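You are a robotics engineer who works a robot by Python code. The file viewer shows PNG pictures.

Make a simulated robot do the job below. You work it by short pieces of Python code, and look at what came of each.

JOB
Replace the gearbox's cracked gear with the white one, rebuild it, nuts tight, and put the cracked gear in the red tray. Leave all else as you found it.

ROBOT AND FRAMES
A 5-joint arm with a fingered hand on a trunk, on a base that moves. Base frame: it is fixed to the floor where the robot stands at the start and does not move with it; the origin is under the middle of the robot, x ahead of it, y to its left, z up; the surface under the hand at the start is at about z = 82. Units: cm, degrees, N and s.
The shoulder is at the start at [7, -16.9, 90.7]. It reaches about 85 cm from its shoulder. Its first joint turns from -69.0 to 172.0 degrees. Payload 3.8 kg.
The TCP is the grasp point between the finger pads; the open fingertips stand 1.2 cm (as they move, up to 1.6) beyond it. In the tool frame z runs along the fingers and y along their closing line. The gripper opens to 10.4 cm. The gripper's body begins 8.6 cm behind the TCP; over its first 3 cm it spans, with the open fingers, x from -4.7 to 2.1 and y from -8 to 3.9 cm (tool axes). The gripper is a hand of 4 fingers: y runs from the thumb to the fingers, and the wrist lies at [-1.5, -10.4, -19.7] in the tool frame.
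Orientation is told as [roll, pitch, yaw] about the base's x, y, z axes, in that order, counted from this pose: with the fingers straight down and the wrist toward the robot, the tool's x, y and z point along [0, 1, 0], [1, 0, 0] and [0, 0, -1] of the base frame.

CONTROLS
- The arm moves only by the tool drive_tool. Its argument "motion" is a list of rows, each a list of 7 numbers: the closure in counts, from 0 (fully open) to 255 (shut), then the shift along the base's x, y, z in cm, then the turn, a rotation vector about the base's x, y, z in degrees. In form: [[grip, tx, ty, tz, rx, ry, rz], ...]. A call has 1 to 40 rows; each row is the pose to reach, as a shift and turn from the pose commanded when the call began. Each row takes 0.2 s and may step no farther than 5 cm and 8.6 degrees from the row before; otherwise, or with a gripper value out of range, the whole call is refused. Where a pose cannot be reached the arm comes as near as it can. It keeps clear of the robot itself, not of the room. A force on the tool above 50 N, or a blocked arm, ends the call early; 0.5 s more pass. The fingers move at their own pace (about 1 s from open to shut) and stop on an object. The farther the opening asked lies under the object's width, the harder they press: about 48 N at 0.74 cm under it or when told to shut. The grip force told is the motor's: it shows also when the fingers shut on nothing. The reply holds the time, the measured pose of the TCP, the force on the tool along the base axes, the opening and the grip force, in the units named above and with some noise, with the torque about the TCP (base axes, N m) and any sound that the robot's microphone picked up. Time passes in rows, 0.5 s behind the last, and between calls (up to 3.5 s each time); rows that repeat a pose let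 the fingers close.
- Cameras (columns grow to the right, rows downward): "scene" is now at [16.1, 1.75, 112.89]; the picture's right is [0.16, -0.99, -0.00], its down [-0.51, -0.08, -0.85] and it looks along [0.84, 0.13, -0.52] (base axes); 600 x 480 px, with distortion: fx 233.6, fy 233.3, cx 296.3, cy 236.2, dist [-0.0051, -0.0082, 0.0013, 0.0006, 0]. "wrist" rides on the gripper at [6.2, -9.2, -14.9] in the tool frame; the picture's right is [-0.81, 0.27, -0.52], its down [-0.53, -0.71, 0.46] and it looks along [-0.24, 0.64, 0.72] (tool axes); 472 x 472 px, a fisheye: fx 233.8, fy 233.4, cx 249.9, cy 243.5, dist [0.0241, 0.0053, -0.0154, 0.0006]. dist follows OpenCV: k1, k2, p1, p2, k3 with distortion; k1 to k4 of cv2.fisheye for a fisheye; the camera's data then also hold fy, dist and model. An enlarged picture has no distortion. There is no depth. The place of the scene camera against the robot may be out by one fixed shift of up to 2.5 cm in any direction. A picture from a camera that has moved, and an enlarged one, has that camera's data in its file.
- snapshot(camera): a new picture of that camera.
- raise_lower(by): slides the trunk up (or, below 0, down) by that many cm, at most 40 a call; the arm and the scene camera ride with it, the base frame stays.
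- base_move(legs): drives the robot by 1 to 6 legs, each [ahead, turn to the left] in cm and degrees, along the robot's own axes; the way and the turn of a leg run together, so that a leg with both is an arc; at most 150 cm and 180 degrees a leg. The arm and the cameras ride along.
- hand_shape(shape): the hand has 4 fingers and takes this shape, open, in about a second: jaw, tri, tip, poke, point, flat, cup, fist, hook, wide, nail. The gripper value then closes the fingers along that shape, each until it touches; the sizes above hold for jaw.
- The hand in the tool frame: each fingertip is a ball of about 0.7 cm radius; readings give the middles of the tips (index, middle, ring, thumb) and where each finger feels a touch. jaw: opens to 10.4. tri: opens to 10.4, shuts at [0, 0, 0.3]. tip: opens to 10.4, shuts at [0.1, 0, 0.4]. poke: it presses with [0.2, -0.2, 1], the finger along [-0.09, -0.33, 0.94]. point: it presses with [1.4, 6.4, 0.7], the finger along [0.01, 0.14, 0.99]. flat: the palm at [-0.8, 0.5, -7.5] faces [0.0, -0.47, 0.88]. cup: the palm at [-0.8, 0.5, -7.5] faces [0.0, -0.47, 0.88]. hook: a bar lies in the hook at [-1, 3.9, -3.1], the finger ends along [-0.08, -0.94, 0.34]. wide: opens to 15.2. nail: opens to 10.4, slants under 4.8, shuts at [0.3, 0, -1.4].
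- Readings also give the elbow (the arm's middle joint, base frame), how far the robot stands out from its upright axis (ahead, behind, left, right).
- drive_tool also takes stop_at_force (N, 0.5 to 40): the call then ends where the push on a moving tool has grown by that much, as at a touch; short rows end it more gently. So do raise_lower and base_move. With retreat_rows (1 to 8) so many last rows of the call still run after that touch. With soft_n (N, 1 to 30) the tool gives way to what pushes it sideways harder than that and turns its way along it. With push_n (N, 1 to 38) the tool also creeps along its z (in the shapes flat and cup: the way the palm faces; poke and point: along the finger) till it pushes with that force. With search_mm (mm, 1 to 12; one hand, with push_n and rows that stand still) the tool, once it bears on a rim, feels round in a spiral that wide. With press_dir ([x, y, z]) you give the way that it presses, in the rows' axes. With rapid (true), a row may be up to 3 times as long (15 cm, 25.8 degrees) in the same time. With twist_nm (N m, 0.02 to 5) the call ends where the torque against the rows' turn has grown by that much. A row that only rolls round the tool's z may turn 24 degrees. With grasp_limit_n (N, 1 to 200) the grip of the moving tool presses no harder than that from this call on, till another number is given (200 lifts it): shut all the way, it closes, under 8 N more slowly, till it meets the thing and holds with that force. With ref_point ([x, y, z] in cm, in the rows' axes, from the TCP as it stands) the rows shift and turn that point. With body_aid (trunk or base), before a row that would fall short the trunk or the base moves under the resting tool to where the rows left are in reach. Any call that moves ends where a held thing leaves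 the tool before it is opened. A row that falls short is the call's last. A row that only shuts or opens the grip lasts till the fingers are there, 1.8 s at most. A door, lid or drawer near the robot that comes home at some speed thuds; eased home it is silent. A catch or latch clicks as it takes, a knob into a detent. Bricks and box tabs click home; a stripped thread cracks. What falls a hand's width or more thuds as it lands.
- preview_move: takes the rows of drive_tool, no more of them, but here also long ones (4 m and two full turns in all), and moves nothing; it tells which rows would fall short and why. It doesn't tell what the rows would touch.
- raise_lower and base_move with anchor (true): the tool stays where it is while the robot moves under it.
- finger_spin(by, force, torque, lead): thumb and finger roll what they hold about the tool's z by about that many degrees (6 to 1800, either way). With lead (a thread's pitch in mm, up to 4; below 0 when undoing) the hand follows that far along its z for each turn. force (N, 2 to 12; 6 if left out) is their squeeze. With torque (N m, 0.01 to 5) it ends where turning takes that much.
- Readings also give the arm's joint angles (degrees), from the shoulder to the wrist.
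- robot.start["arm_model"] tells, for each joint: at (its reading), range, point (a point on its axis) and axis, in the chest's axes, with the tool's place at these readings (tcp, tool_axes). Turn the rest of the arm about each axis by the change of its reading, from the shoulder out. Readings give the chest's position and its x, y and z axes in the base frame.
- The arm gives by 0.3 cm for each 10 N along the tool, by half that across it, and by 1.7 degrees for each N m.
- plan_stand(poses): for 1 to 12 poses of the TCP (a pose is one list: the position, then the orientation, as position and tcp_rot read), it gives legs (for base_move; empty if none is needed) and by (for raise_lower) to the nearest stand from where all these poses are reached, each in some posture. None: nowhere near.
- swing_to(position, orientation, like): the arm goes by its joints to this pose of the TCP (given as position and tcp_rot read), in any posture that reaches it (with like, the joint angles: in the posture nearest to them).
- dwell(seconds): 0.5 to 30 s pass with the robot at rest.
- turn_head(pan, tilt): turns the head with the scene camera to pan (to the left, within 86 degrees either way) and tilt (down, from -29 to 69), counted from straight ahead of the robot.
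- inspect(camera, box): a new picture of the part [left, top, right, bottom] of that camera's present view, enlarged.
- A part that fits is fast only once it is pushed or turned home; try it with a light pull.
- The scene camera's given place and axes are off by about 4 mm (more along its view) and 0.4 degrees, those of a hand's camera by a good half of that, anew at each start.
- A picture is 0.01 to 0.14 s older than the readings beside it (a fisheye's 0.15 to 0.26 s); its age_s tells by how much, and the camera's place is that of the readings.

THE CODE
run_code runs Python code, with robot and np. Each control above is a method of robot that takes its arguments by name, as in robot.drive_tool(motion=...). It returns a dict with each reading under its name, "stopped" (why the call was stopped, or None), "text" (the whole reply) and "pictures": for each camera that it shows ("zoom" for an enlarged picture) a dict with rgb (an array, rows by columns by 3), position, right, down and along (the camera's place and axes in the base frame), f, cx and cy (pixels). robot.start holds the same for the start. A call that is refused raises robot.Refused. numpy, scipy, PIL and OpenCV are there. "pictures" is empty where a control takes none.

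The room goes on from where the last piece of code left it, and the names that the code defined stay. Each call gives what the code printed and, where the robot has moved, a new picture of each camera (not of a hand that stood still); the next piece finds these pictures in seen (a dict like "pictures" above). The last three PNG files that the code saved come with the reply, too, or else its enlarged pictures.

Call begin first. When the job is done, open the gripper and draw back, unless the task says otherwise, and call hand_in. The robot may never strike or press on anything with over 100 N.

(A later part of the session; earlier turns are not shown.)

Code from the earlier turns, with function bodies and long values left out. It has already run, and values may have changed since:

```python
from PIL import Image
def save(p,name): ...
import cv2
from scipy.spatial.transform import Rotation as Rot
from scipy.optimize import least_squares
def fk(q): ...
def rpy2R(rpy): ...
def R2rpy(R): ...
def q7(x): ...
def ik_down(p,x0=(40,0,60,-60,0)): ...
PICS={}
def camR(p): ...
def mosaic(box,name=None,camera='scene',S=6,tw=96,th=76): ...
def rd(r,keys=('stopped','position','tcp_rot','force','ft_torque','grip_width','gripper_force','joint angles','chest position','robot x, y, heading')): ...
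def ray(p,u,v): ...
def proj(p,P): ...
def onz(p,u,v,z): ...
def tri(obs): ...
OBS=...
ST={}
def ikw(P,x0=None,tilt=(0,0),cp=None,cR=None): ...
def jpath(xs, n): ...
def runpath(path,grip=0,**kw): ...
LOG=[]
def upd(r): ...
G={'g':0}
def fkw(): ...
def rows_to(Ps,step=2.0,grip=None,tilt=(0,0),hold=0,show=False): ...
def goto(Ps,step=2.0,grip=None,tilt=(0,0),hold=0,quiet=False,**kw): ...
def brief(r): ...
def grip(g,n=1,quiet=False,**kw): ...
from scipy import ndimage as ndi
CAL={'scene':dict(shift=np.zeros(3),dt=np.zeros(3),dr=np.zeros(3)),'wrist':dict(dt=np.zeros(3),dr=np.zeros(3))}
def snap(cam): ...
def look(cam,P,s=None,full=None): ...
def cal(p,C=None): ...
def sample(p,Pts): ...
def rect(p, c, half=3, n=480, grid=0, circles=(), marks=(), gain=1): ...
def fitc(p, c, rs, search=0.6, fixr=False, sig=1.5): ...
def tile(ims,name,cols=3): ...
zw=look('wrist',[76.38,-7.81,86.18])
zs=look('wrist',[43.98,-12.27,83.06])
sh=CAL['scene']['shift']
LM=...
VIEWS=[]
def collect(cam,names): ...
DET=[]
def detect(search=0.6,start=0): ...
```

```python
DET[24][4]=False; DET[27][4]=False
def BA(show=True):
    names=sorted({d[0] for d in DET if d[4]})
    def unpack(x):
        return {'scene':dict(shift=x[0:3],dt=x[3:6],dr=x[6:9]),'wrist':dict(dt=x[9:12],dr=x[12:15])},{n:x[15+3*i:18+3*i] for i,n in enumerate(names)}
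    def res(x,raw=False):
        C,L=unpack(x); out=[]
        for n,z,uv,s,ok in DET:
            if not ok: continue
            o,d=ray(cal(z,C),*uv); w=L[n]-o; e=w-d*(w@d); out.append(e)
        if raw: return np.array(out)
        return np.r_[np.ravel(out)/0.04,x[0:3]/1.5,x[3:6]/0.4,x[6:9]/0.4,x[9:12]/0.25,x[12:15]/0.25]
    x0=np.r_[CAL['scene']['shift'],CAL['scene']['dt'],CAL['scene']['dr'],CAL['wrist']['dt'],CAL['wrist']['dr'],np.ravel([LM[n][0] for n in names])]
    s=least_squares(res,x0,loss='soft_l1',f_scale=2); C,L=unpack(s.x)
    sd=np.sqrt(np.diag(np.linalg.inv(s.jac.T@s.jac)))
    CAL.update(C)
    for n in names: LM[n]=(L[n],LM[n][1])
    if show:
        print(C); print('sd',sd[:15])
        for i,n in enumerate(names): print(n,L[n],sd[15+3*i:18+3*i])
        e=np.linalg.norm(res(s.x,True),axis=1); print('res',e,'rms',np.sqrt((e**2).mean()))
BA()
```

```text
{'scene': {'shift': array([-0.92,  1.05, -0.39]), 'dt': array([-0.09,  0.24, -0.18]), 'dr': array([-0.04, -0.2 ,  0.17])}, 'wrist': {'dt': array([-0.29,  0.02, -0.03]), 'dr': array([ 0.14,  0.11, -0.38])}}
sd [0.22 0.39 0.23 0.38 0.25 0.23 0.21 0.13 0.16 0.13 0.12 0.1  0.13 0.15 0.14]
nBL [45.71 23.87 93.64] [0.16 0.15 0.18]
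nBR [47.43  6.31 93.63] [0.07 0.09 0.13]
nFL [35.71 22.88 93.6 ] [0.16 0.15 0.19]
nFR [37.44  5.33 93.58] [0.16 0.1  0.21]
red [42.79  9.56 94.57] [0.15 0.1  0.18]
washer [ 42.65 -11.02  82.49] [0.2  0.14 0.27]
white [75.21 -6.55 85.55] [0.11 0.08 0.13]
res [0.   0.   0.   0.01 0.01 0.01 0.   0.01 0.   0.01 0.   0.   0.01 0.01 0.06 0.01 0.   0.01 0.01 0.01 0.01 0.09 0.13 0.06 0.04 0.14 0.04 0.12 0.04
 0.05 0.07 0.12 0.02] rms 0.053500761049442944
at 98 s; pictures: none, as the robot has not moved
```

```python
def wlook(n,rep=1,search=0.4):
    out=[]
    for i in range(rep):
        z=look('wrist',LM[n][0]); c,rs,s=fitc(z,LM[n][0],LM[n][1],search=search); out.append((c,z))
    return out
goto([69,-12,94]); upd(robot.dwell(seconds=0.5))
for c,z in wlook('white',4): print(c,z['position'],np.round(z['along'],4).tolist(),z['cx'],z['cy'])
for i in range(3):
    upd(robot.dwell(seconds=0.5)); c,z=wlook('white')[0]; print(c,z['position'],ST['p'],ST['q'])
for d in ([0,3,0],[0,-3,0],[-3,0,0],[2,0,0],[0,0,3],[0,0,-2]):
    goto([np.array([69,-12,94])+d],quiet=True); goto([69,-12,94],quiet=True); upd(robot.dwell(seconds=0.5)); c,z=wlook('white')[0]; print(d,c,z['position'],ST['p'],ST['r']['tcp_rot'],ST['q'])
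tile([z['rgb']],'a.png')
```

```text
p [69.02, -11.98, 93.89] rot [0.1, 0.3, 5.3] F [-0.4, 0.7, -0.2] T [-0.01, -0.04, -0.02] w 2.3 gf 0.0  
[75.27 -6.43 85.55] [ 59.36  -6.63 109.06] [0.6619, -0.1811, -0.7273] 548.4 233.0
[75.26 -6.43 85.55] [ 59.36  -6.63 109.06] [0.6619, -0.1811, -0.7273] 548.4 233.0
[75.26 -6.43 85.55] [ 59.36  -6.63 109.06] [0.6619, -0.1811, -0.7273] 548.4 233.0
[75.27 -6.43 85.55] [ 59.36  -6.63 109.06] [0.6619, -0.1811, -0.7273] 548.4 233.0
[75.27 -6.43 85.55] [ 59.36  -6.63 109.06] [ 68.99 -11.99  93.9 ] [ 48.5  -3.3   0.   78.1   0.  -90.1  -3.6]
[75.28 -6.43 85.55] [ 59.37  -6.63 109.06] [ 68.99 -11.99  93.9 ] [ 48.6  -3.3   0.   78.1   0.  -90.1  -3.6]
[75.28 -6.43 85.55] [ 59.37  -6.63 109.06] [ 69.   -11.99  93.91] [ 48.6  -3.3   0.   78.1   0.  -90.1  -3.6]
[0, 3, 0] [75.14 -6.57 85.55] [ 58.95  -6.86 109.07] [ 68.65 -12.06  94.11] [0.0, 0.0, 5.3] [ 48.   -3.3   0.   79.3   0.  -90.3  -3.6]
[0, -3, 0] [75.16 -6.5  85.55] [ 59.26  -6.85 108.77] [ 68.96 -12.02  93.88] [0.1, -0.1, 5.3] [ 48.1  -3.3   0.   78.7   0.  -89.8  -3.5]
[-3, 0, 0] [75.24 -6.56 85.55] [ 59.24  -6.74 108.94] [ 68.94 -11.96  93.96] [-0.1, 0.1, 5.6] [ 48.3  -3.4   0.   78.6   0.  -90.1  -3.9]
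[2, 0, 0] [75.28 -6.56 85.55] [ 59.3   -6.73 109.1 ] [ 69.07 -11.92  94.01] [-0.2, 0.0, 5.7] [ 48.5  -3.4   0.   78.4   0.  -90.   -3.9]
[0, 0, 3] [75.11 -6.44 85.55] [ 59.17  -6.65 108.93] [ 68.97 -11.96  94.01] [0.2, 0.1, 5.1] [ 48.2  -3.3   0.   78.6   0.  -90.   -3.4]
[0, 0, -2] [75.09 -6.53 85.55] [ 59.03  -6.72 108.91] [ 68.79 -11.99  94.03] [-0.2, 0.0, 5.7] [ 48.2  -3.4   0.   78.8   0.  -90.   -4.1]
at 113 s; pictures: scene, wrist, a.png
```

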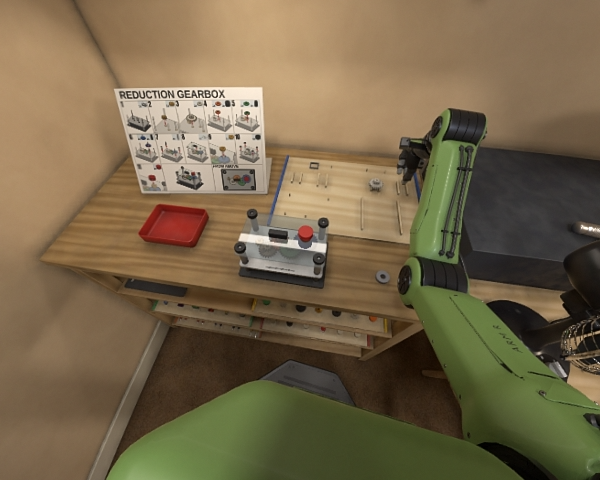

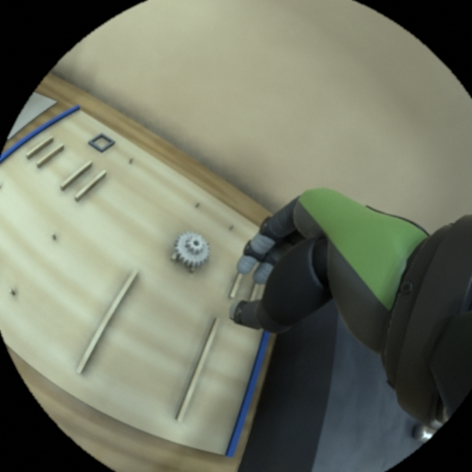

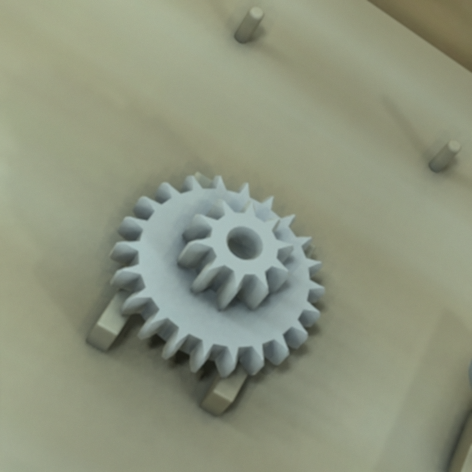

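```python
for r in LOG[-22:]:
    t,R,_=fk(r['joint angles']); print(np.array(r['position'])-t-np.array([0,0,119.6]),np.array(r['tcp_rot'])-R2rpy(R),r['chest position'],r['chest axes'][2])
# pure commanded out-and-back moves
for d in ([0,3,0],[0,-3,0],[-3,0,0],[2,0,0],[0,0,3],[0,0,-2]):
    rows=rows_to(ST['p']+np.array(d)); rows=rows+rows[::-1][1:]+[[G['g'],0,0,0,0,0,0]]
    upd(robot.drive_tool(motion=rows)); upd(robot.dwell(seconds=0.5)); c,z=wlook('white')[0]
    uv=proj(cal(z),c)[0]
    print(d,c,'pix',uv-[z['cx'],z['cy']],ST['p'],ST['r']['tcp_rot'],ST['q'])
tile([z['rgb']],'a.png')
```

```text
[-0.03  0.03 -0.31] [0.07 0.1  0.04] [0.03, 0.08, 119.55] [0.0, -0.0001, 1.0]
[ 0.    0.03 -0.21] [0.06 0.   0.04] [0.04, 0.08, 119.55] [0.0, -0.0001, 1.0]
[-0.04  0.03 -0.32] [0.07 0.1  0.04] [0.04, 0.08, 119.55] [0.0001, -0.0001, 1.0]
[-0.03  0.03 -0.31] [0.07 0.1  0.04] [0.04, 0.08, 119.55] [0.0001, -0.0001, 1.0]
[ 0.1   0.07 -0.21] [ 0.03  0.06 -0.02] [0.05, 0.08, 119.55] [0.0001, -0.0002, 1.0]
[-0.13  0.01 -0.07] [ 0.06 -0.1  -0.03] [0.04, 0.08, 119.55] [0.0001, -0.0002, 1.0]
[-0.16 -0.01 -0.15] [-0.04  0.1  -0.02] [0.04, 0.09, 119.55] [0.0001, -0.0001, 1.0]
[-0.02  0.07 -0.11] [-0.11 -0.1   0.03] [0.04, 0.07, 119.55] [0.0001, -0.0002, 1.0]
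[ 0.1   0.   -0.12] [ 0.03 -0.1   0.04] [0.04, 0.11, 119.55] [0.0001, 0.0001, 1.0]
[-0.01  0.01 -0.21] [0.01 0.   0.05] [0.04, 0.09, 119.55] [0.0001, -0.0001, 1.0]
[ 0.02 -0.08 -0.17] [-0.03  0.03  0.03] [0.05, 0.09, 119.55] [0.0002, -0.0001, 1.0]
[-0.01 -0.02 -0.21] [-0.02  0.01 -0.07] [0.03, 0.08, 119.55] [0.0, -0.0001, 1.0]
[ 0.   -0.02 -0.23] [-0.02  0.01 -0.06] [0.03, 0.08, 119.55] [0.0, -0.0001, 1.0]
[-0.   -0.14 -0.25] [0.04 0.09 0.13] [0.03, 0.09, 119.55] [0.0, -0.0001, 1.0]
[ 0.05  0.03 -0.23] [-0.01  0.01 -0.06] [0.03, 0.09, 119.55] [0.0, -0.0001, 1.0]
[ 0.03  0.02 -0.3 ] [-0.11  0.01  0.04] [0.04, 0.09, 119.55] [0.0001, -0.0001, 1.0]
[ 0.03  0.04 -0.22] [-0.06  0.1  -0.13] [0.03, 0.08, 119.55] [0.0, -0.0001, 1.0]
[ 0.03  0.07 -0.11] [ 0.04  0.   -0.08] [0.04, 0.08, 119.55] [0.0001, -0.0001, 1.0]
[ 0.03  0.06 -0.1 ] [ 0.04  0.   -0.08] [0.04, 0.09, 119.55] [0.0001, -0.0001, 1.0]
[ 0.13 -0.1  -0.12] [-0.05 -0.09 -0.15] [0.04, 0.08, 119.55] [0.0001, -0.0001, 1.0]
[-0.1  -0.02 -0.11] [-0.    0.01 -0.11] [0.02, 0.1, 119.55] [-0.0001, 0.0, 1.0]
[-0.15 -0.03 -0.19] [ 0.01  0.11 -0.11] [0.04, 0.09, 119.55] [0.0, -0.0001, 1.0]
[0, 3, 0] [75.23 -6.46 85.55] pix [-294.74   -1.11] [ 68.9  -11.97  93.91] [0.1, -0.2, 5.6] [ 47.9  -3.4   0.   79.1   0.  -89.9  -3.8]
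[0, -3, 0] [75.27 -6.58 85.55] pix [-295.13    2.57] [ 68.86 -11.94  94.05] [0.2, -0.1, 5.4] [ 48.   -3.4   0.   78.9   0.  -89.9  -3.6]
[-3, 0, 0] [75.19 -6.44 85.55] pix [-296.86    2.64] [ 68.85 -11.93  94.05] [0.0, -0.3, 5.6] [ 47.9  -3.4   0.   79.3   0.  -89.9  -3.9]
[2, 0, 0] [75.13 -6.52 85.55] pix [-301.5     5.45] [ 68.94 -12.    94.07] [0.1, -0.4, 5.3] [ 47.9  -3.4   0.   79.4   0.  -90.   -3.6]
[0, 0, 3] [75.16 -6.62 85.55] pix [-294.68    6.78] [ 68.86 -11.91  94.08] [0.2, -0.4, 5.4] [ 47.9  -3.5   0.   79.3   0.  -90.   -3.5]
[0, 0, -2] [75.27 -6.43 85.55] pix [-299.25    0.49] [ 68.9  -11.91  94.16] [0.0, 0.0, 5.4] [ 48.1  -3.4   0.   79.1   0.  -90.2  -3.7]
at 124 s; pictures: scene, wrist, a.png
```

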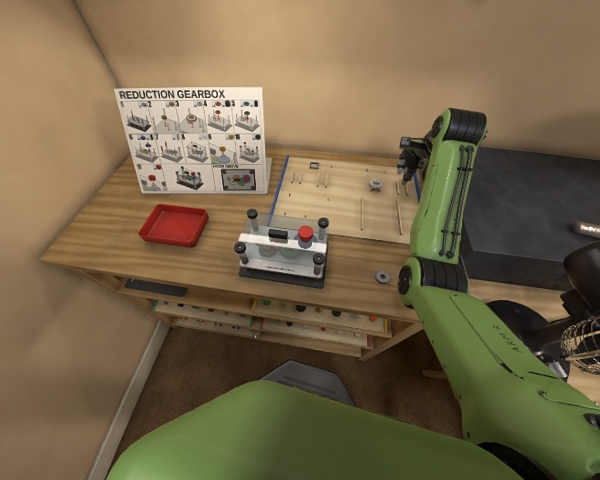

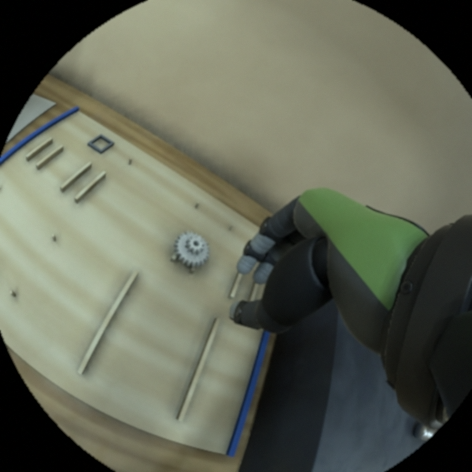

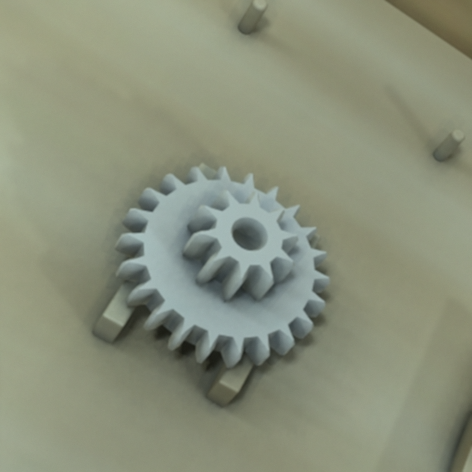

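```python
zs=[d[1] for d in DET if d[0]=='white' and d[4]]
c=LM['white'][0]
ims=[]
for zz in (84.3,84.5,84.7):
    ims.append(rect(zs[1],[c[0],c[1],zz],half=2.8,circles=[(c[0],c[1],2.15),(c[0],c[1],1.75)]))
for zz in (84.3,84.5,84.7):
    ims.append(rect(z,[c[0],c[1],zz],half=2.8,circles=[(c[0],c[1],2.15),(c[0],c[1],1.75)]))
tile(ims,'a.png',3)
def ctri(obs): return tri([(cal(PICS[n]),u,v) for n,u,v in obs])
for k in ('pinW','pinG','railL_front','railR_front','handleTL','handleTR','trayFR','peg2'): print(k,ctri(OBS[k]))
```

```text
pinW (array([40.26, 18.47, 89.42]), np.float64(0.004968866625376405))
pinG (array([40.51, 12.64, 91.44]), np.float64(0.013199260583557143))
railL_front (array([55.89, -4.21, 83.47]), np.float64(0.018238574471781805))
railR_front (array([ 57.02, -15.1 ,  83.48]), np.float64(0.02124182166456214))
handleTL (array([40.46, 17.7 , 94.06]), np.float64(0.01906520993453301))
handleTR (array([41.14, 13.33, 93.9 ]), np.float64(0.05496638135594765))
trayFR (array([ 55.32, -23.02,  81.73]), np.float64(0.012538215513503497))
peg2 (array([63.93, 19.7 , 83.67]), np.float64(0.020865429154104883))
at 124 s; pictures: a.png
```

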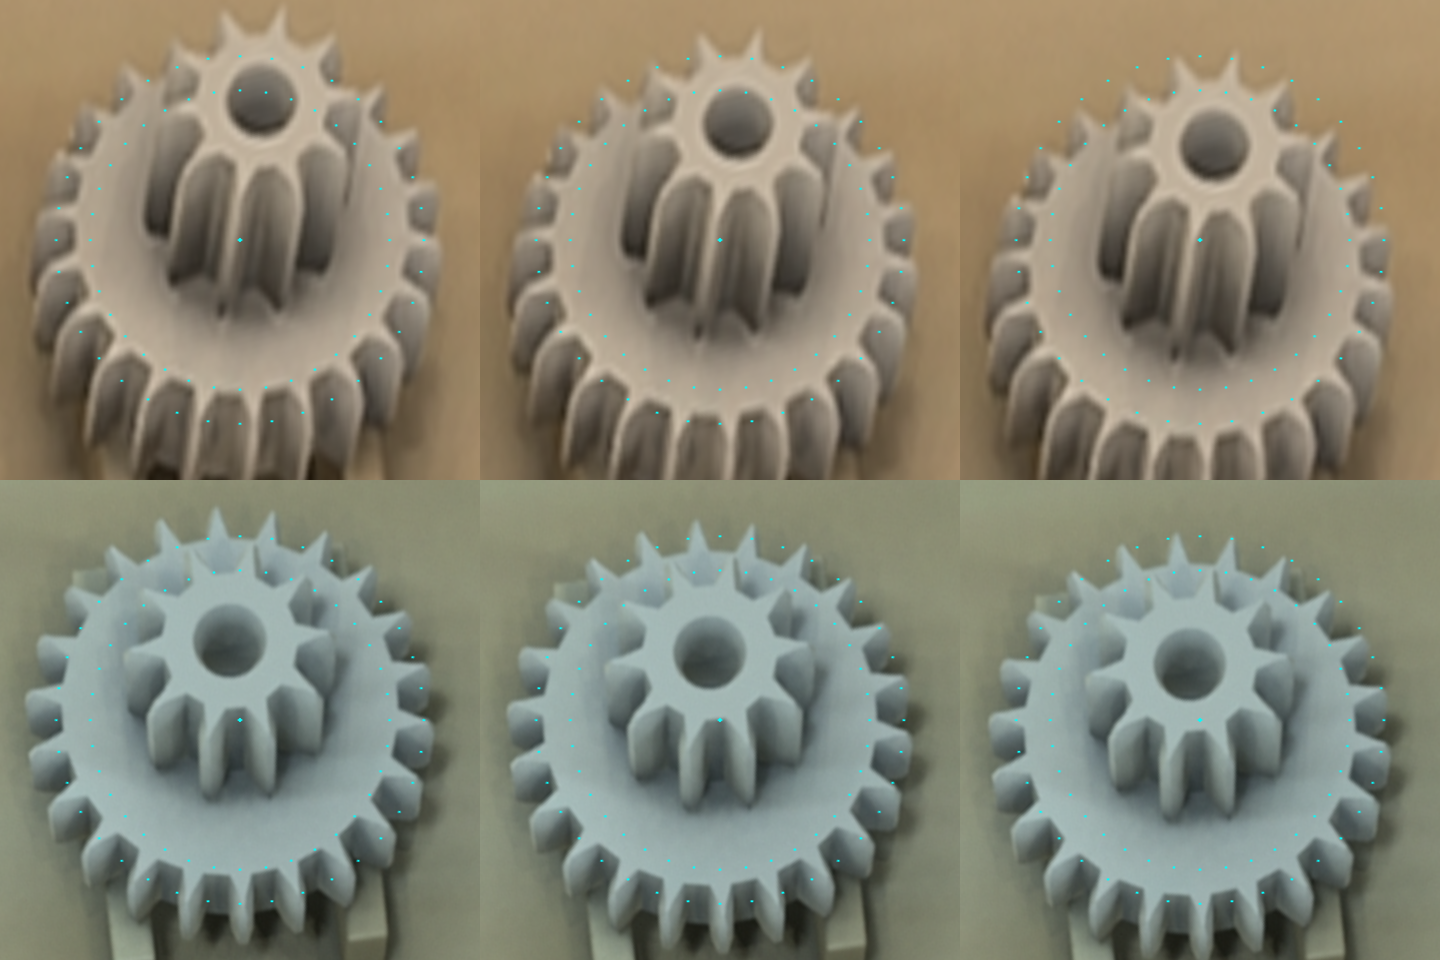

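```python
print(ctri([('t0',751,451),('t1',624,499)]),ctri([('t0',1073,461),('t1',870,528)]))
grip(195)
goto([[66,-10,90],[65,-10,84.6]])
r=goto([65,-10,82.8],step=0.1,stop_at_force=1.5); print(r['text'])
r=upd(robot.dwell(seconds=0.5)); brief(r)
z=look('scene',ST['p']); tile([z['rgb'],look('wrist',ST['p'])['rgb']],'a.png')
```

```text
(array([55.85, -4.07, 82.62]), np.float64(0.004202750296266668)) (array([ 57.04, -15.05,  82.56]), np.float64(0.016989675914425077))
p [68.91, -11.91, 94.15] rot [0.0, 0.0, 5.4] F [0.3, 1.0, -0.1] T [-0.03, 0.0, 0.0] w 2.3 gf 0.0  {'mean force': [-0.48, -0.21, 0.27]}
p [65.03, -9.94, 84.4] rot [-0.1, -0.2, 9.1] F [0.2, 0.3, 0.3] T [-0.02, -0.02, 0.02] w 2.3 gf 0.0  
p [65.11, -10.07, 84.17] rot [-0.1, -0.1, 9.0] F [0.0, 0.3, 0.2] T [0.0, 0.03, 0.01] w 2.38 gf 0.0 STOP:stopped in row 6: the force on the tool changed by as much as was asked; the commanded pose now lies on the row's line, as far along as the tool got {'touch': [None, None, None, [0.39, -2.4, 1.22]], 'stopped in row 6': "the force on the tool changed by as much as was asked; the commanded pose now lies on the row's line, as far along as the tool got"}
time_s: 127.4
position: [65.11, -10.07, 84.17]
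tcp_rot: [-0.1, -0.1, 9.0]
force: [0.0, 0.3, 0.2]
ft_torque: [0.0, 0.03, 0.01]
grip_width: 2.38
gripper_force: 0.0
shape: tri
fingertips: [[0.9, 1.89, 0.4], [-0.82, 1.91, 0.4], [-2.42, -0.7, -5.51], [-0.01, -2.05, 0.29]]
touch: [-, -, -, [0.39, -2.4, 1.22]]
joint angles: [34.3, -5.5, 0.0, 83.6, 0.0, -81.1, -7.6]
elbow: [28.8, -13.46, 93.4]
joints allow a turn about the tool's z of: [0.0, 0.0]
trunk travel left (down, up): [-64.7, 29.3]
robot x, y, heading: [-0.03, -0.3, 0.1]
stands out: [71.0, 27.2, 30.9, 30.9]
chest position: [0.03, 0.09, 119.55]
chest axes: [[1.0, 0.0, 0.0], [0.0, 1.0, 0.0001], [0.0, -0.0001, 1.0]]
head pan, tilt: [15.1, 54.9]
stopped in row 6: the force on the tool changed by as much as was asked; the commanded pose now lies on the row's line, as far along as the tool got
p [65.11, -10.06, 84.17] rot [-0.2, -0.2, 9.0] F [-0.1, 0.3, 0.7] T [0.03, 0.03, 0.04] w 2.39 gf 0.3  {'mean force': [0.18, 0.14, 0.17], 'touch': [None, None, None, [0.36, -2.37, 1.19]]}
at 128 s; pictures: scene, wrist, a.png
```

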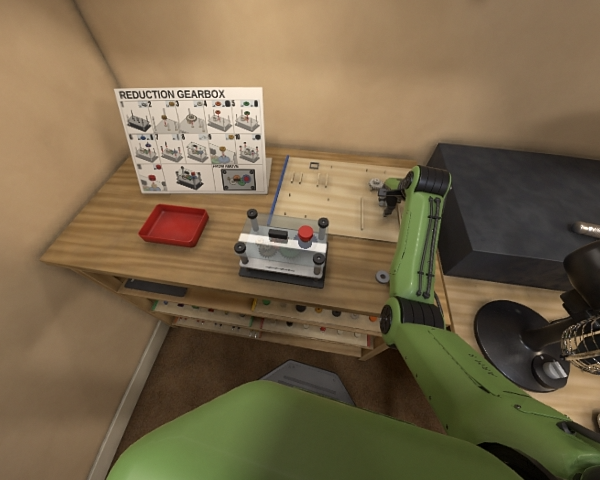

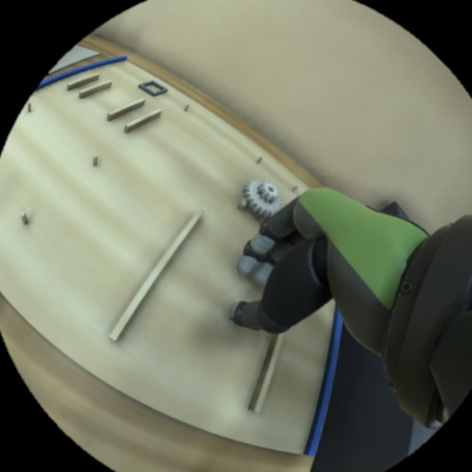

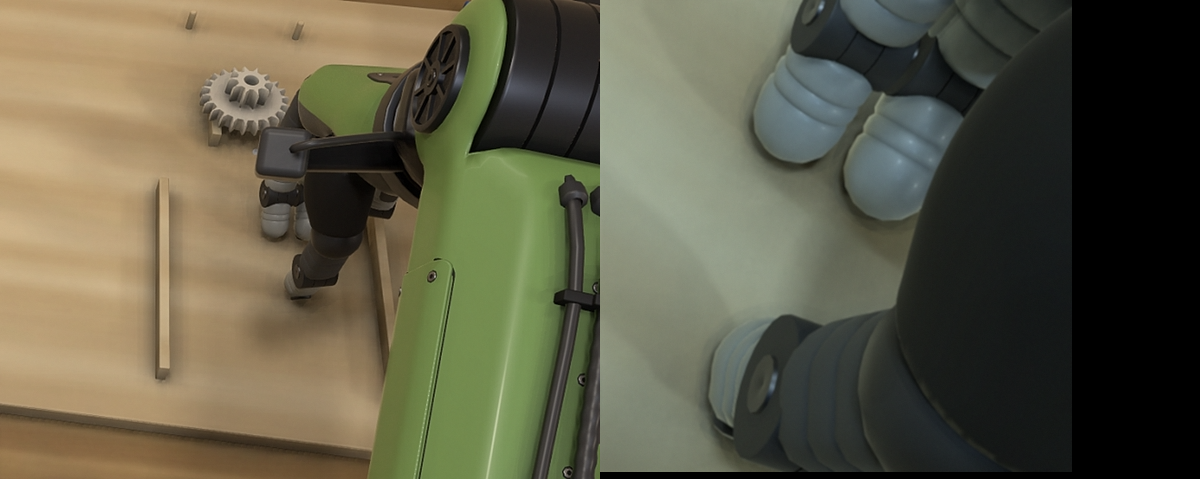

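```python
def move(d,n=None,step=0.5,hold=0,quiet=False,grip=None,tilt=None,**kw):
    # relative move from the commanded pose, staying on the arm's reachable orientations
    if grip is not None: G['g']=grip
    t0,Rm=fkw()
    tl=tuple(Rm[:2,2]) if tilt is None else tilt
    d=np.atleast_2d(np.array(d,float))
    rows=rows_to(ST['p']+d,step,None,tl,hold)
    r=upd(robot.drive_tool(motion=rows,**kw))
    if not quiet: brief(r)
    return r
for i in range(3):
    r=move([0,0,-0.12],hold=2,stop_at_force=8)
    print(r['fingertips'])
move([0,0,1.0])
r=move([0,0,-1.2],step=0.05,stop_at_force=1.5)
move([0,0,5],step=1.5)
```

```text
p [65.1, -10.06, 84.15] rot [-0.2, -0.1, 9.0] F [0.7, -0.3, 1.9] T [0.02, 0.05, -0.01] w 2.4 gf 0.0  {'mean force': [0.13, -0.09, 1.81], 'touch': [None, None, None, [0.38, -2.3, 1.21]]}
[[0.9, 1.89, 0.4], [-0.82, 1.91, 0.4], [-2.42, -0.7, -5.51], [-0.01, -2.05, 0.29]]
p [65.09, -10.06, 84.14] rot [-0.2, -0.1, 9.0] F [-1.6, 0.2, 4.2] T [-0.03, 0.07, -0.01] w 2.41 gf 0.1  {'mean force': [0.41, -0.36, 3.84], 'touch': [None, None, None, [0.37, -2.29, 1.27]]}
[[0.9, 1.89, 0.4], [-0.82, 1.91, 0.4], [-2.42, -0.7, -5.51], [-0.01, -2.05, 0.29]]
p [65.1, -10.06, 84.14] rot [-0.2, -0.2, 9.0] F [0.0, 0.0, 5.5] T [-0.01, 0.09, 0.0] w 2.43 gf 0.1  {'mean force': [0.1, -0.29, 5.83], 'touch': [None, [-1.23, 1.76, 1.18], None, [0.4, -2.31, 1.2]]}
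[[0.9, 1.89, 0.4], [-0.82, 1.91, 0.4], [-2.42, -0.7, -5.51], [-0.01, -2.05, 0.29]]
p [65.0, -10.06, 84.85] rot [-0.2, -0.2, 9.0] F [0.5, -0.2, 0.5] T [0.0, 0.02, -0.01] w 2.4 gf 0.0  
p [65.06, -10.07, 84.15] rot [-0.2, -0.1, 9.0] F [0.1, -0.4, -0.5] T [0.0, -0.01, -0.02] w 2.41 gf 0.0 STOP:stopped in row 15: the force on the tool changed by as much as was asked; the commanded pose now lies on the row's line, as far along as the tool got {'touch': [None, None, None, [0.43, -2.39, 1.16]], 'stopped in row 15': "the force on the tool changed by as much as was asked; the commanded pose now lies on the row's line, as far along as the tool got"}
p [65.06, -10.1, 89.15] rot [0.0, -0.2, 9.1] F [0.7, 0.3, 0.0] T [0.0, 0.04, 0.03] w 2.41 gf 0.2
at 136 s; pictures: scene, wrist
```

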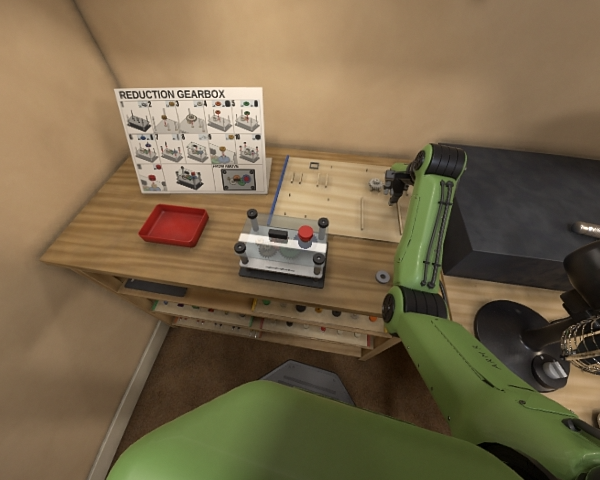

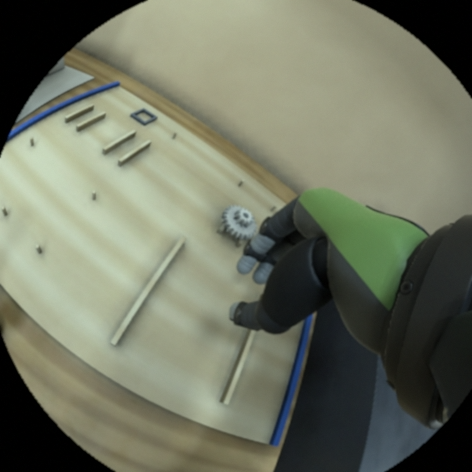

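```python
ZC={}
for nm,o in (('rbL',[('t0',751,451),('t1',624,499)]),('rbR',[('t0',1073,461),('t1',870,528)])):
    LM[nm]=(ctri(o)[0],[0.1]); ZC[nm]=82.93
    for n,u,v in o: DET.append([nm,PICS[n],np.array([u,v],float),0,True]); VIEWS.append((nm,PICS[n]))
def BA(show=True):
    names=sorted({d[0] for d in DET if d[4]})
    def unpack(x):
        return {'scene':dict(shift=x[0:3],dt=x[3:6],dr=x[6:9]),'wrist':dict(dt=x[9:12],dr=x[12:15])},{n:x[15+3*i:18+3*i] for i,n in enumerate(names)}
    def res(x,raw=False):
        C,L=unpack(x); out=[]; ws=[]
        for n,z,uv,s,ok in DET:
            if not ok: continue
            o,d=ray(cal(z,C),*uv); w=L[n]-o; e=w-d*(w@d); out.append(e); ws.append(0.03 if z['cam']=='scene' else 0.07)
        if raw: return np.array(out)
        return np.r_[np.ravel(np.array(out)/np.array(ws)[:,None]),x[0:3]/1.5,x[3:6]/0.4,x[6:9]/0.4,x[9:12]/0.25,x[12:15]/0.25,[(L[n][2]-ZC[n])/0.07 for n in ZC]]
    x0=np.r_[CAL['scene']['shift'],CAL['scene']['dt'],CAL['scene']['dr'],CAL['wrist']['dt'],CAL['wrist']['dr'],np.ravel([LM[n][0] for n in names])]
    s=least_squares(res,x0,loss='soft_l1',f_scale=2); C,L=unpack(s.x)
    sd=np.sqrt(np.diag(np.linalg.inv(s.jac.T@s.jac)))
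    CAL.update(C)
    for n in names: LM[n]=(L[n],LM[n][1])
    if show:
        print(C); print('sd',sd[:15])
        for i,n in enumerate(names): print(n,L[n],sd[15+3*i:18+3*i])
        e=np.linalg.norm(res(s.x,True),axis=1); print('res',e,'rms',np.sqrt((e**2).mean()))
BA()
def drawballs(z,tips=None,rad=0.7,extra=()):
    p=cal(z); im=z['rgb'].copy(); tips=ST['r']['fingertips'] if tips is None else tips
    for t in tips:
        P=z['tcp']+z['tR']@np.array(t); d=P-p['position']; d/=np.linalg.norm(d); a=np.cross(d,[0,0,1]); a/=np.linalg.norm(a); b=np.cross(d,a)
        for u,v in proj(p,[P+rad*(a*np.cos(k)+b*np.sin(k)) for k in np.linspace(0,2*np.pi,24)]+[P]): cv2.circle(im,(int(u*16),int(v*16)),14,(255,0,0),-1,cv2.LINE_AA,4)
    for u,v in proj(p,[z['tcp']]+list(extra)): cv2.circle(im,(int(u*16),int(v*16)),24,(255,255,0),-1,cv2.LINE_AA,4)
    return im
upd(robot.dwell(seconds=0.5))
tile([drawballs(look('scene',ST['p'])),drawballs(look('wrist',ST['p']))],'a.png')
```

```text
{'scene': {'shift': array([-0.84,  1.  , -0.21]), 'dt': array([-0.05,  0.07, -0.22]), 'dr': array([-0.22, -0.21,  0.2 ])}, 'wrist': {'dt': array([-0.11,  0.02, -0.11]), 'dr': array([ 0.13,  0.04, -0.26])}}
sd [0.21 0.39 0.21 0.38 0.24 0.21 0.21 0.11 0.13 0.15 0.14 0.12 0.16 0.17 0.17]
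nBL [45.71 23.73 93.94] [0.15 0.16 0.13]
nBR [47.43  6.22 93.92] [0.1  0.12 0.12]
nFL [35.73 22.75 93.93] [0.16 0.15 0.15]
nFR [37.45  5.25 93.92] [0.15 0.12 0.15]
rbL [55.77 -4.14 82.92] [0.14 0.12 0.06]
rbR [ 56.91 -15.06  82.9 ] [0.14 0.13 0.07]
red [42.8   9.47 94.88] [0.15 0.12 0.13]
washer [ 42.62 -11.07  82.82] [0.17 0.14 0.19]
white [75.17 -6.63 85.73] [0.14 0.11 0.12]
res [0.   0.   0.   0.01 0.01 0.01 0.01 0.01 0.01 0.01 0.   0.   0.01 0.01 0.06 0.01 0.   0.   0.01 0.   0.01 0.11 0.12 0.04 0.07 0.13 0.07 0.16 0.07
 0.06 0.06 0.12 0.04 0.01 0.01 0.02 0.02] rms 0.054756107515694485
at 136 s; pictures: scene, wrist, a.png
```

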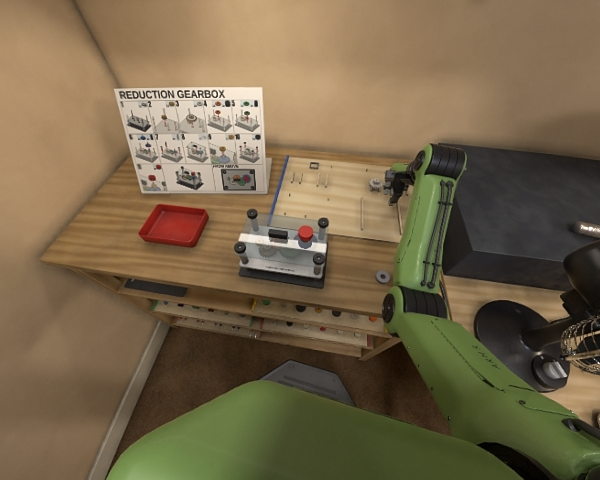

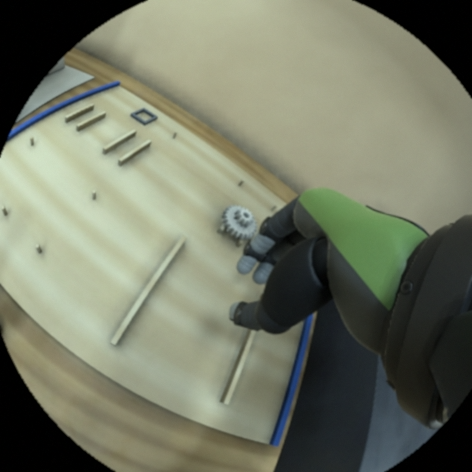

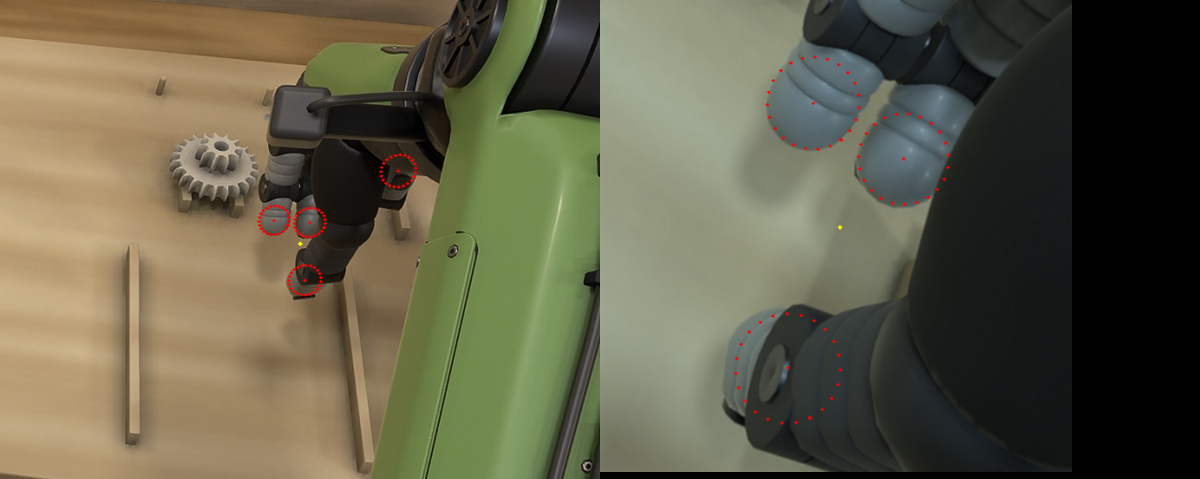

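```python
grip(165)
W=LM['white'][0]
rows_to([[W[0]-0.1,W[1],89.5]],show=True)
r=goto([[W[0]-0.1,W[1],89.5]])
r=goto([[W[0]-0.1,W[1],87.6]],step=0.5,stop_at_force=2); upd(robot.dwell(seconds=0.5))
def both(P,rs,search=0.5,half=3.2,name='a.png',fixr=True):
    zs=look('scene',P); zw=look('wrist',P); out=[]; ims=[]; obs=[]
    for z in (zs,zw):
        c,r_,s=fitc(z,P,rs,search=search,fixr=fixr); out.append(c); obs.append((cal(z),*proj(cal(z),c)[0]))
        ims.append(rect(z,P,half=half,circles=[(c[0],c[1],a) for a in r_]))
        print(z['cam'],c,r_,round(s,3),'tool',z['tR'].T@(c-z['tcp']))
    T=tri(obs); print('tri',T,'tool',zw['tR'].T@(T[0]-zw['tcp']))
    tile([drawballs(zs),drawballs(zw)]+ims,name,2)
    return zs,zw,out
zs,zw,o=both(W,[0.39])
```

```text
p [65.04, -10.1, 89.1] rot [0.0, -0.2, 9.1] F [-1.4, -0.3, 0.2] T [0.01, -0.01, 0.01] w 3.5 gf 0.1  {'mean force': [-0.01, 0.06, 0.02]}
[ 41.  -6.  83. -87.  -7.] [66.71 -9.52 89.17] [ 0.06 -0.13  9.77] elbow [ 31.37 -13.42  95.78]
[ 44.  -6.  77. -84.  -7.] [68.38 -8.94 89.23] [ 0.05 -0.1  10.24] elbow [ 32.51 -13.24  97.03]
[ 47.  -7.  71. -81.  -7.] [70.05 -8.37 89.3 ] [ 0.04 -0.08 10.63] elbow [ 33.66 -13.08  98.43]
[ 50.  -7.  65. -78.  -7.] [71.73 -7.79 89.37] [ 0.02 -0.05 10.92] elbow [ 34.82 -12.94 100.02]
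[ 54.  -7.  57. -74.  -7.] [73.4  -7.21 89.43] [ 0.01 -0.03 11.1 ] elbow [ 36.   -12.81 101.86]
[ 58.  -7.  48. -70.  -6.] [75.07 -6.63 89.5 ] [ 0.    0.   11.14] elbow [ 37.23 -12.69 104.1 ]
p [75.16, -6.67, 89.49] rot [0.0, 0.3, 11.1] F [-1.0, 0.4, -0.8] T [-0.02, -0.01, 0.0] w 3.52 gf 0.0  
p [75.0, -6.52, 87.68] rot [-0.1, -0.5, 11.2] F [0.4, 0.1, 0.7] T [-0.02, 0.01, 0.01] w 3.52 gf 0.1  
scene [75.19 -6.64 85.73] [0.39] 0.315 tool [-0.14  0.14  1.97]
wrist [74.97 -6.62 85.73] [0.39] 0.327 tool [-0.08 -0.06  1.97]
tri (array([74.76, -6.55, 86.07]), np.float64(0.019329150191413763)) tool [ 0.03 -0.25  1.63]
at 140 s; pictures: scene, wrist, a.png
```

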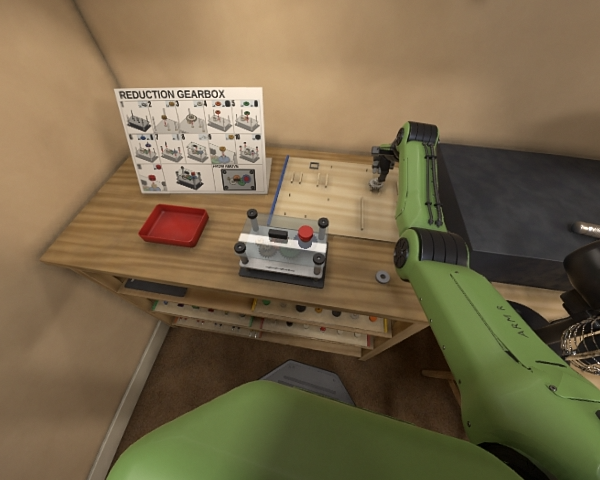

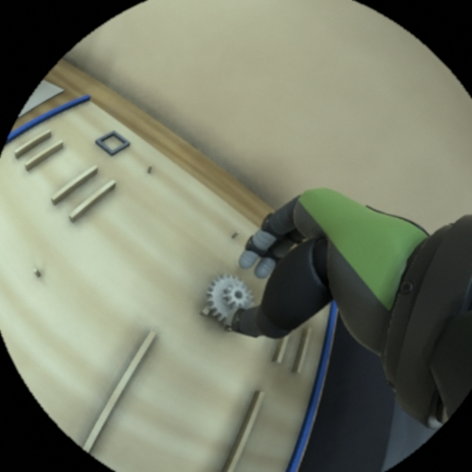

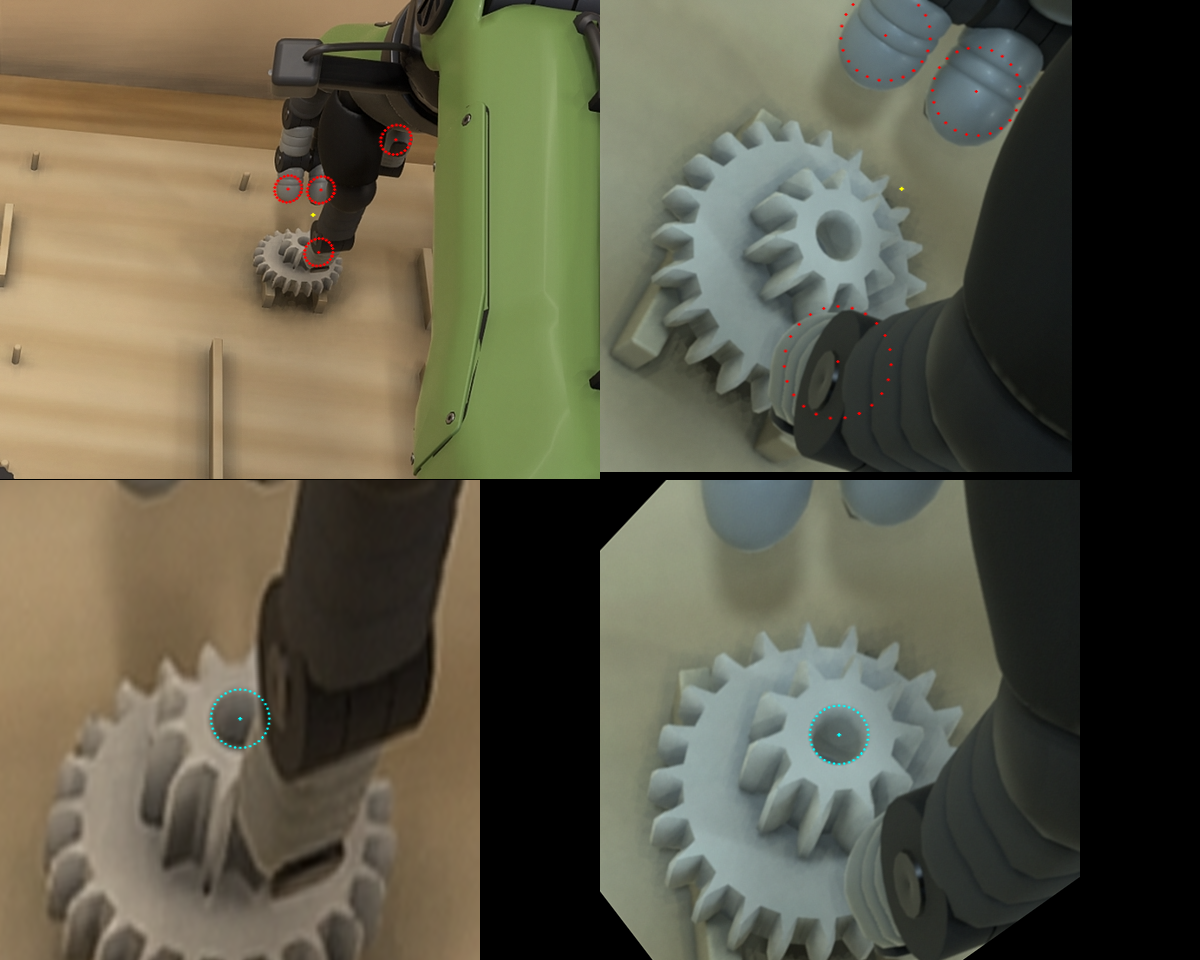

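```python
r=goto([[75.0,-6.62,85.9]],step=0.2,stop_at_force=1.5)
zs,zw,o=both(W,[0.39])
r=grip(255,n=2,grasp_limit_n=7); print(r['fingertips'])
zs,zw,o=both(W,[0.39],name='b.png')
```

```text
p [74.96, -6.46, 85.81] rot [0.0, 0.2, 11.2] F [0.8, 0.6, 0.1] T [-0.02, -0.02, -0.02] w 3.52 gf 0.2  
scene [75.18 -6.61 85.73] [0.39] 0.295 tool [-0.19  0.19  0.08]
wrist [74.97 -6.57 85.73] [0.39] 0.294 tool [-0.1  -0.01  0.08]
tri (array([74.76, -6.51, 86.06]), np.float64(0.04073121332446086)) tool [-0.01 -0.21 -0.25]
p [74.96, -6.49, 85.82] rot [-0.1, 0.1, 11.1] F [-0.2, 0.5, 3.5] T [0.04, -0.02, -0.01] w 1.9 gf 7.0  {'mean force': [-0.07, 0.0, 0.97], 'touch': [[0.6, 1.01, 0.79], None, None, [-0.06, -1.66, 0.66]]}
[[0.78, 1.3, 0.43], [-0.83, 1.62, 0.32], [-2.47, -0.74, -5.6], [0.02, -1.93, 0.22]]
scene [75.6  -6.43 85.73] [0.39] 0.219 tool [-0.07  0.64  0.09]
wrist [75.51 -6.62 85.73] [0.39] 0.222 tool [-0.23  0.52  0.09]
tri (array([75.23, -6.44, 86.08]), np.float64(0.07473991532593662)) tool [-0.    0.27 -0.26]
at 144 s; pictures: scene, wrist, a.png, b.png
```

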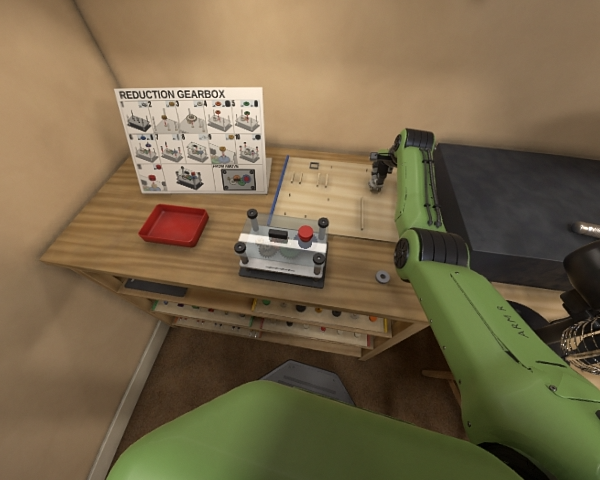

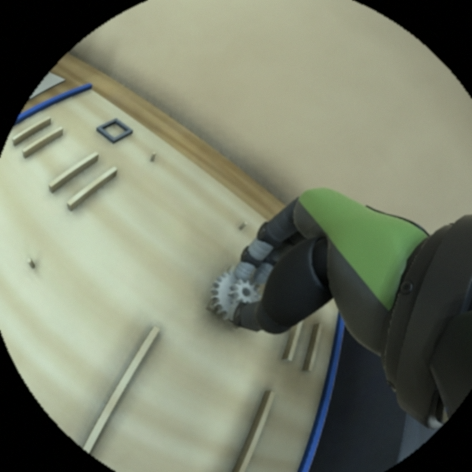

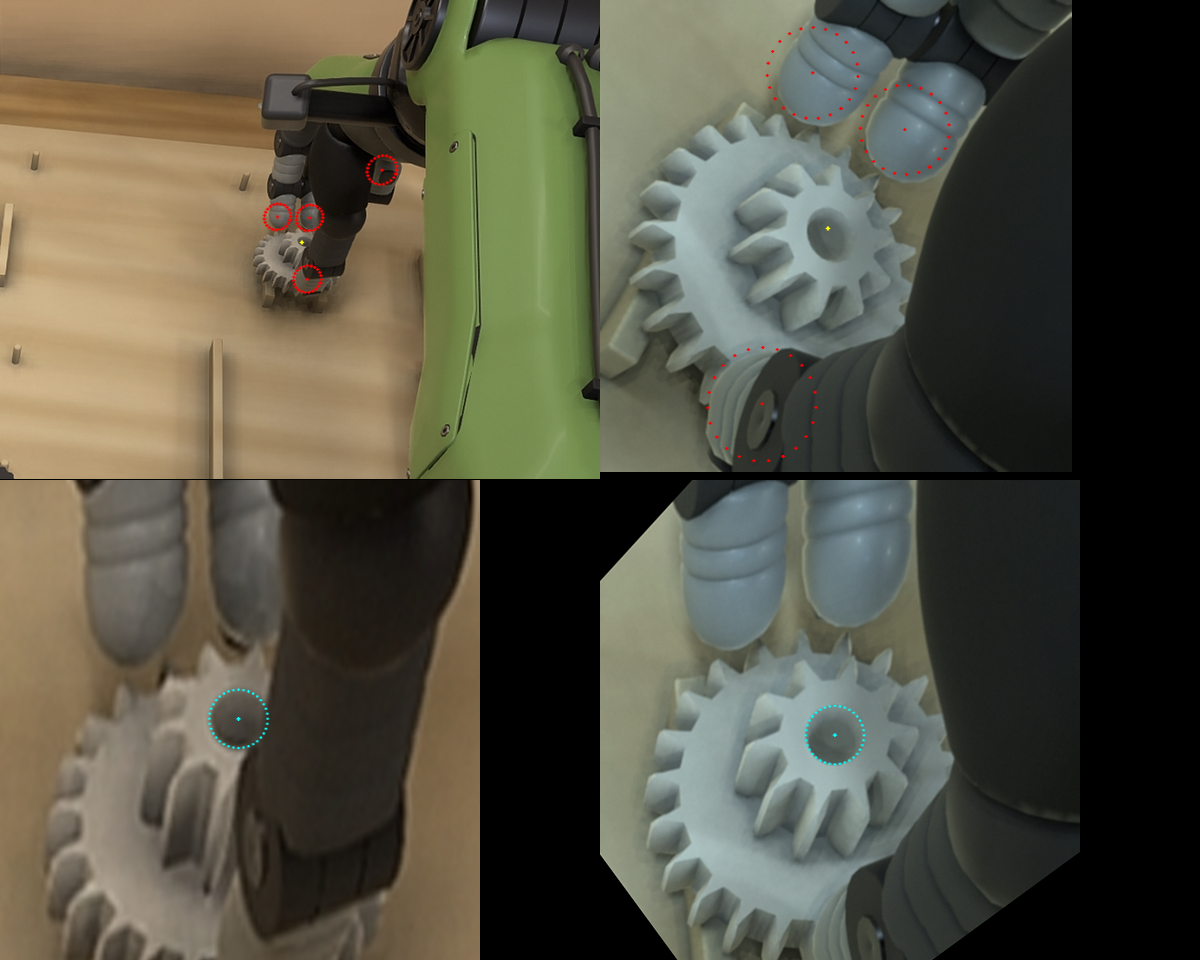

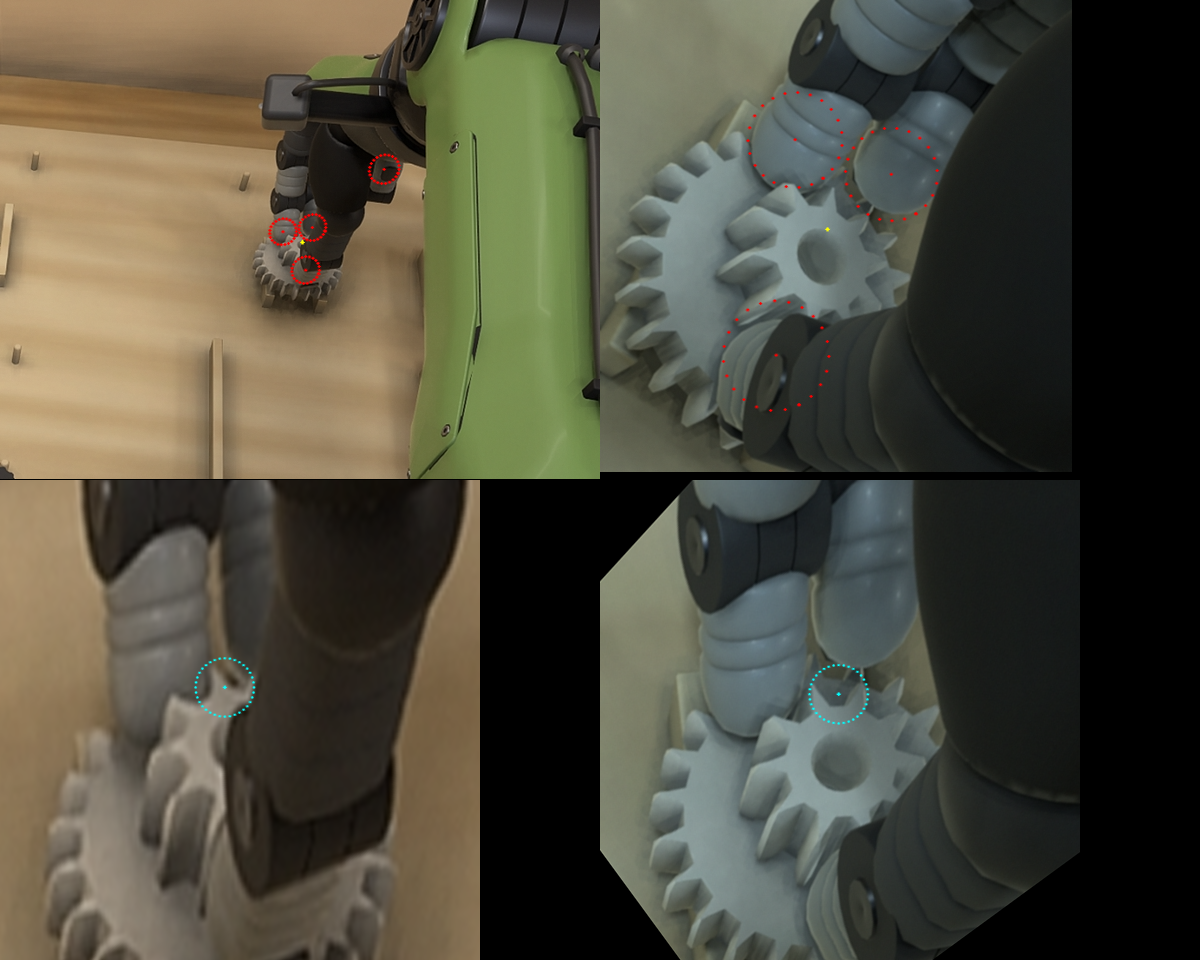

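```python
r=grip(255,n=3,grasp_limit_n=14); print(r['fingertips'])
zw1=look('wrist',ST['p'])
r=move([0,0,1.5],step=0.3,hold=2); print(r['fingertips'])
zw2=look('wrist',ST['p']); zs2=look('scene',ST['p'])
tile([drawballs(zw1),drawballs(zw2),zs2['rgb']],'a.png')
```

```text
p [74.96, -6.48, 85.79] rot [-0.1, 0.1, 11.1] F [-0.3, 0.1, 2.0] T [0.0, 0.0, -0.02] w 1.52 gf 14.2  {'mean force': [0.05, -0.07, 0.88], 'touch': [[0.57, 0.93, 0.32], [-0.52, 1.16, 0.23], None, [0.04, -1.17, 0.31]]}
[[0.75, 1.3, 0.41], [-0.92, 1.28, 0.3], [-2.48, -0.47, -6.52], [-0.08, -1.61, 0.33]]
p [75.02, -6.59, 87.42] rot [-0.1, 0.1, 11.2] F [-0.4, -0.2, -0.5] T [-0.01, 0.02, -0.01] w 1.46 gf 14.1  {'mean force': [-0.64, -0.18, -0.14], 'touch': [[0.65, 0.87, 0.4], [-0.49, 1.12, 0.3], None, [-0.01, -1.24, 0.33]]}
[[0.75, 1.3, 0.41], [-0.92, 1.28, 0.3], [-2.48, -0.47, -6.52], [-0.08, -1.61, 0.33]]
at 147 s; pictures: scene, wrist, a.png
```

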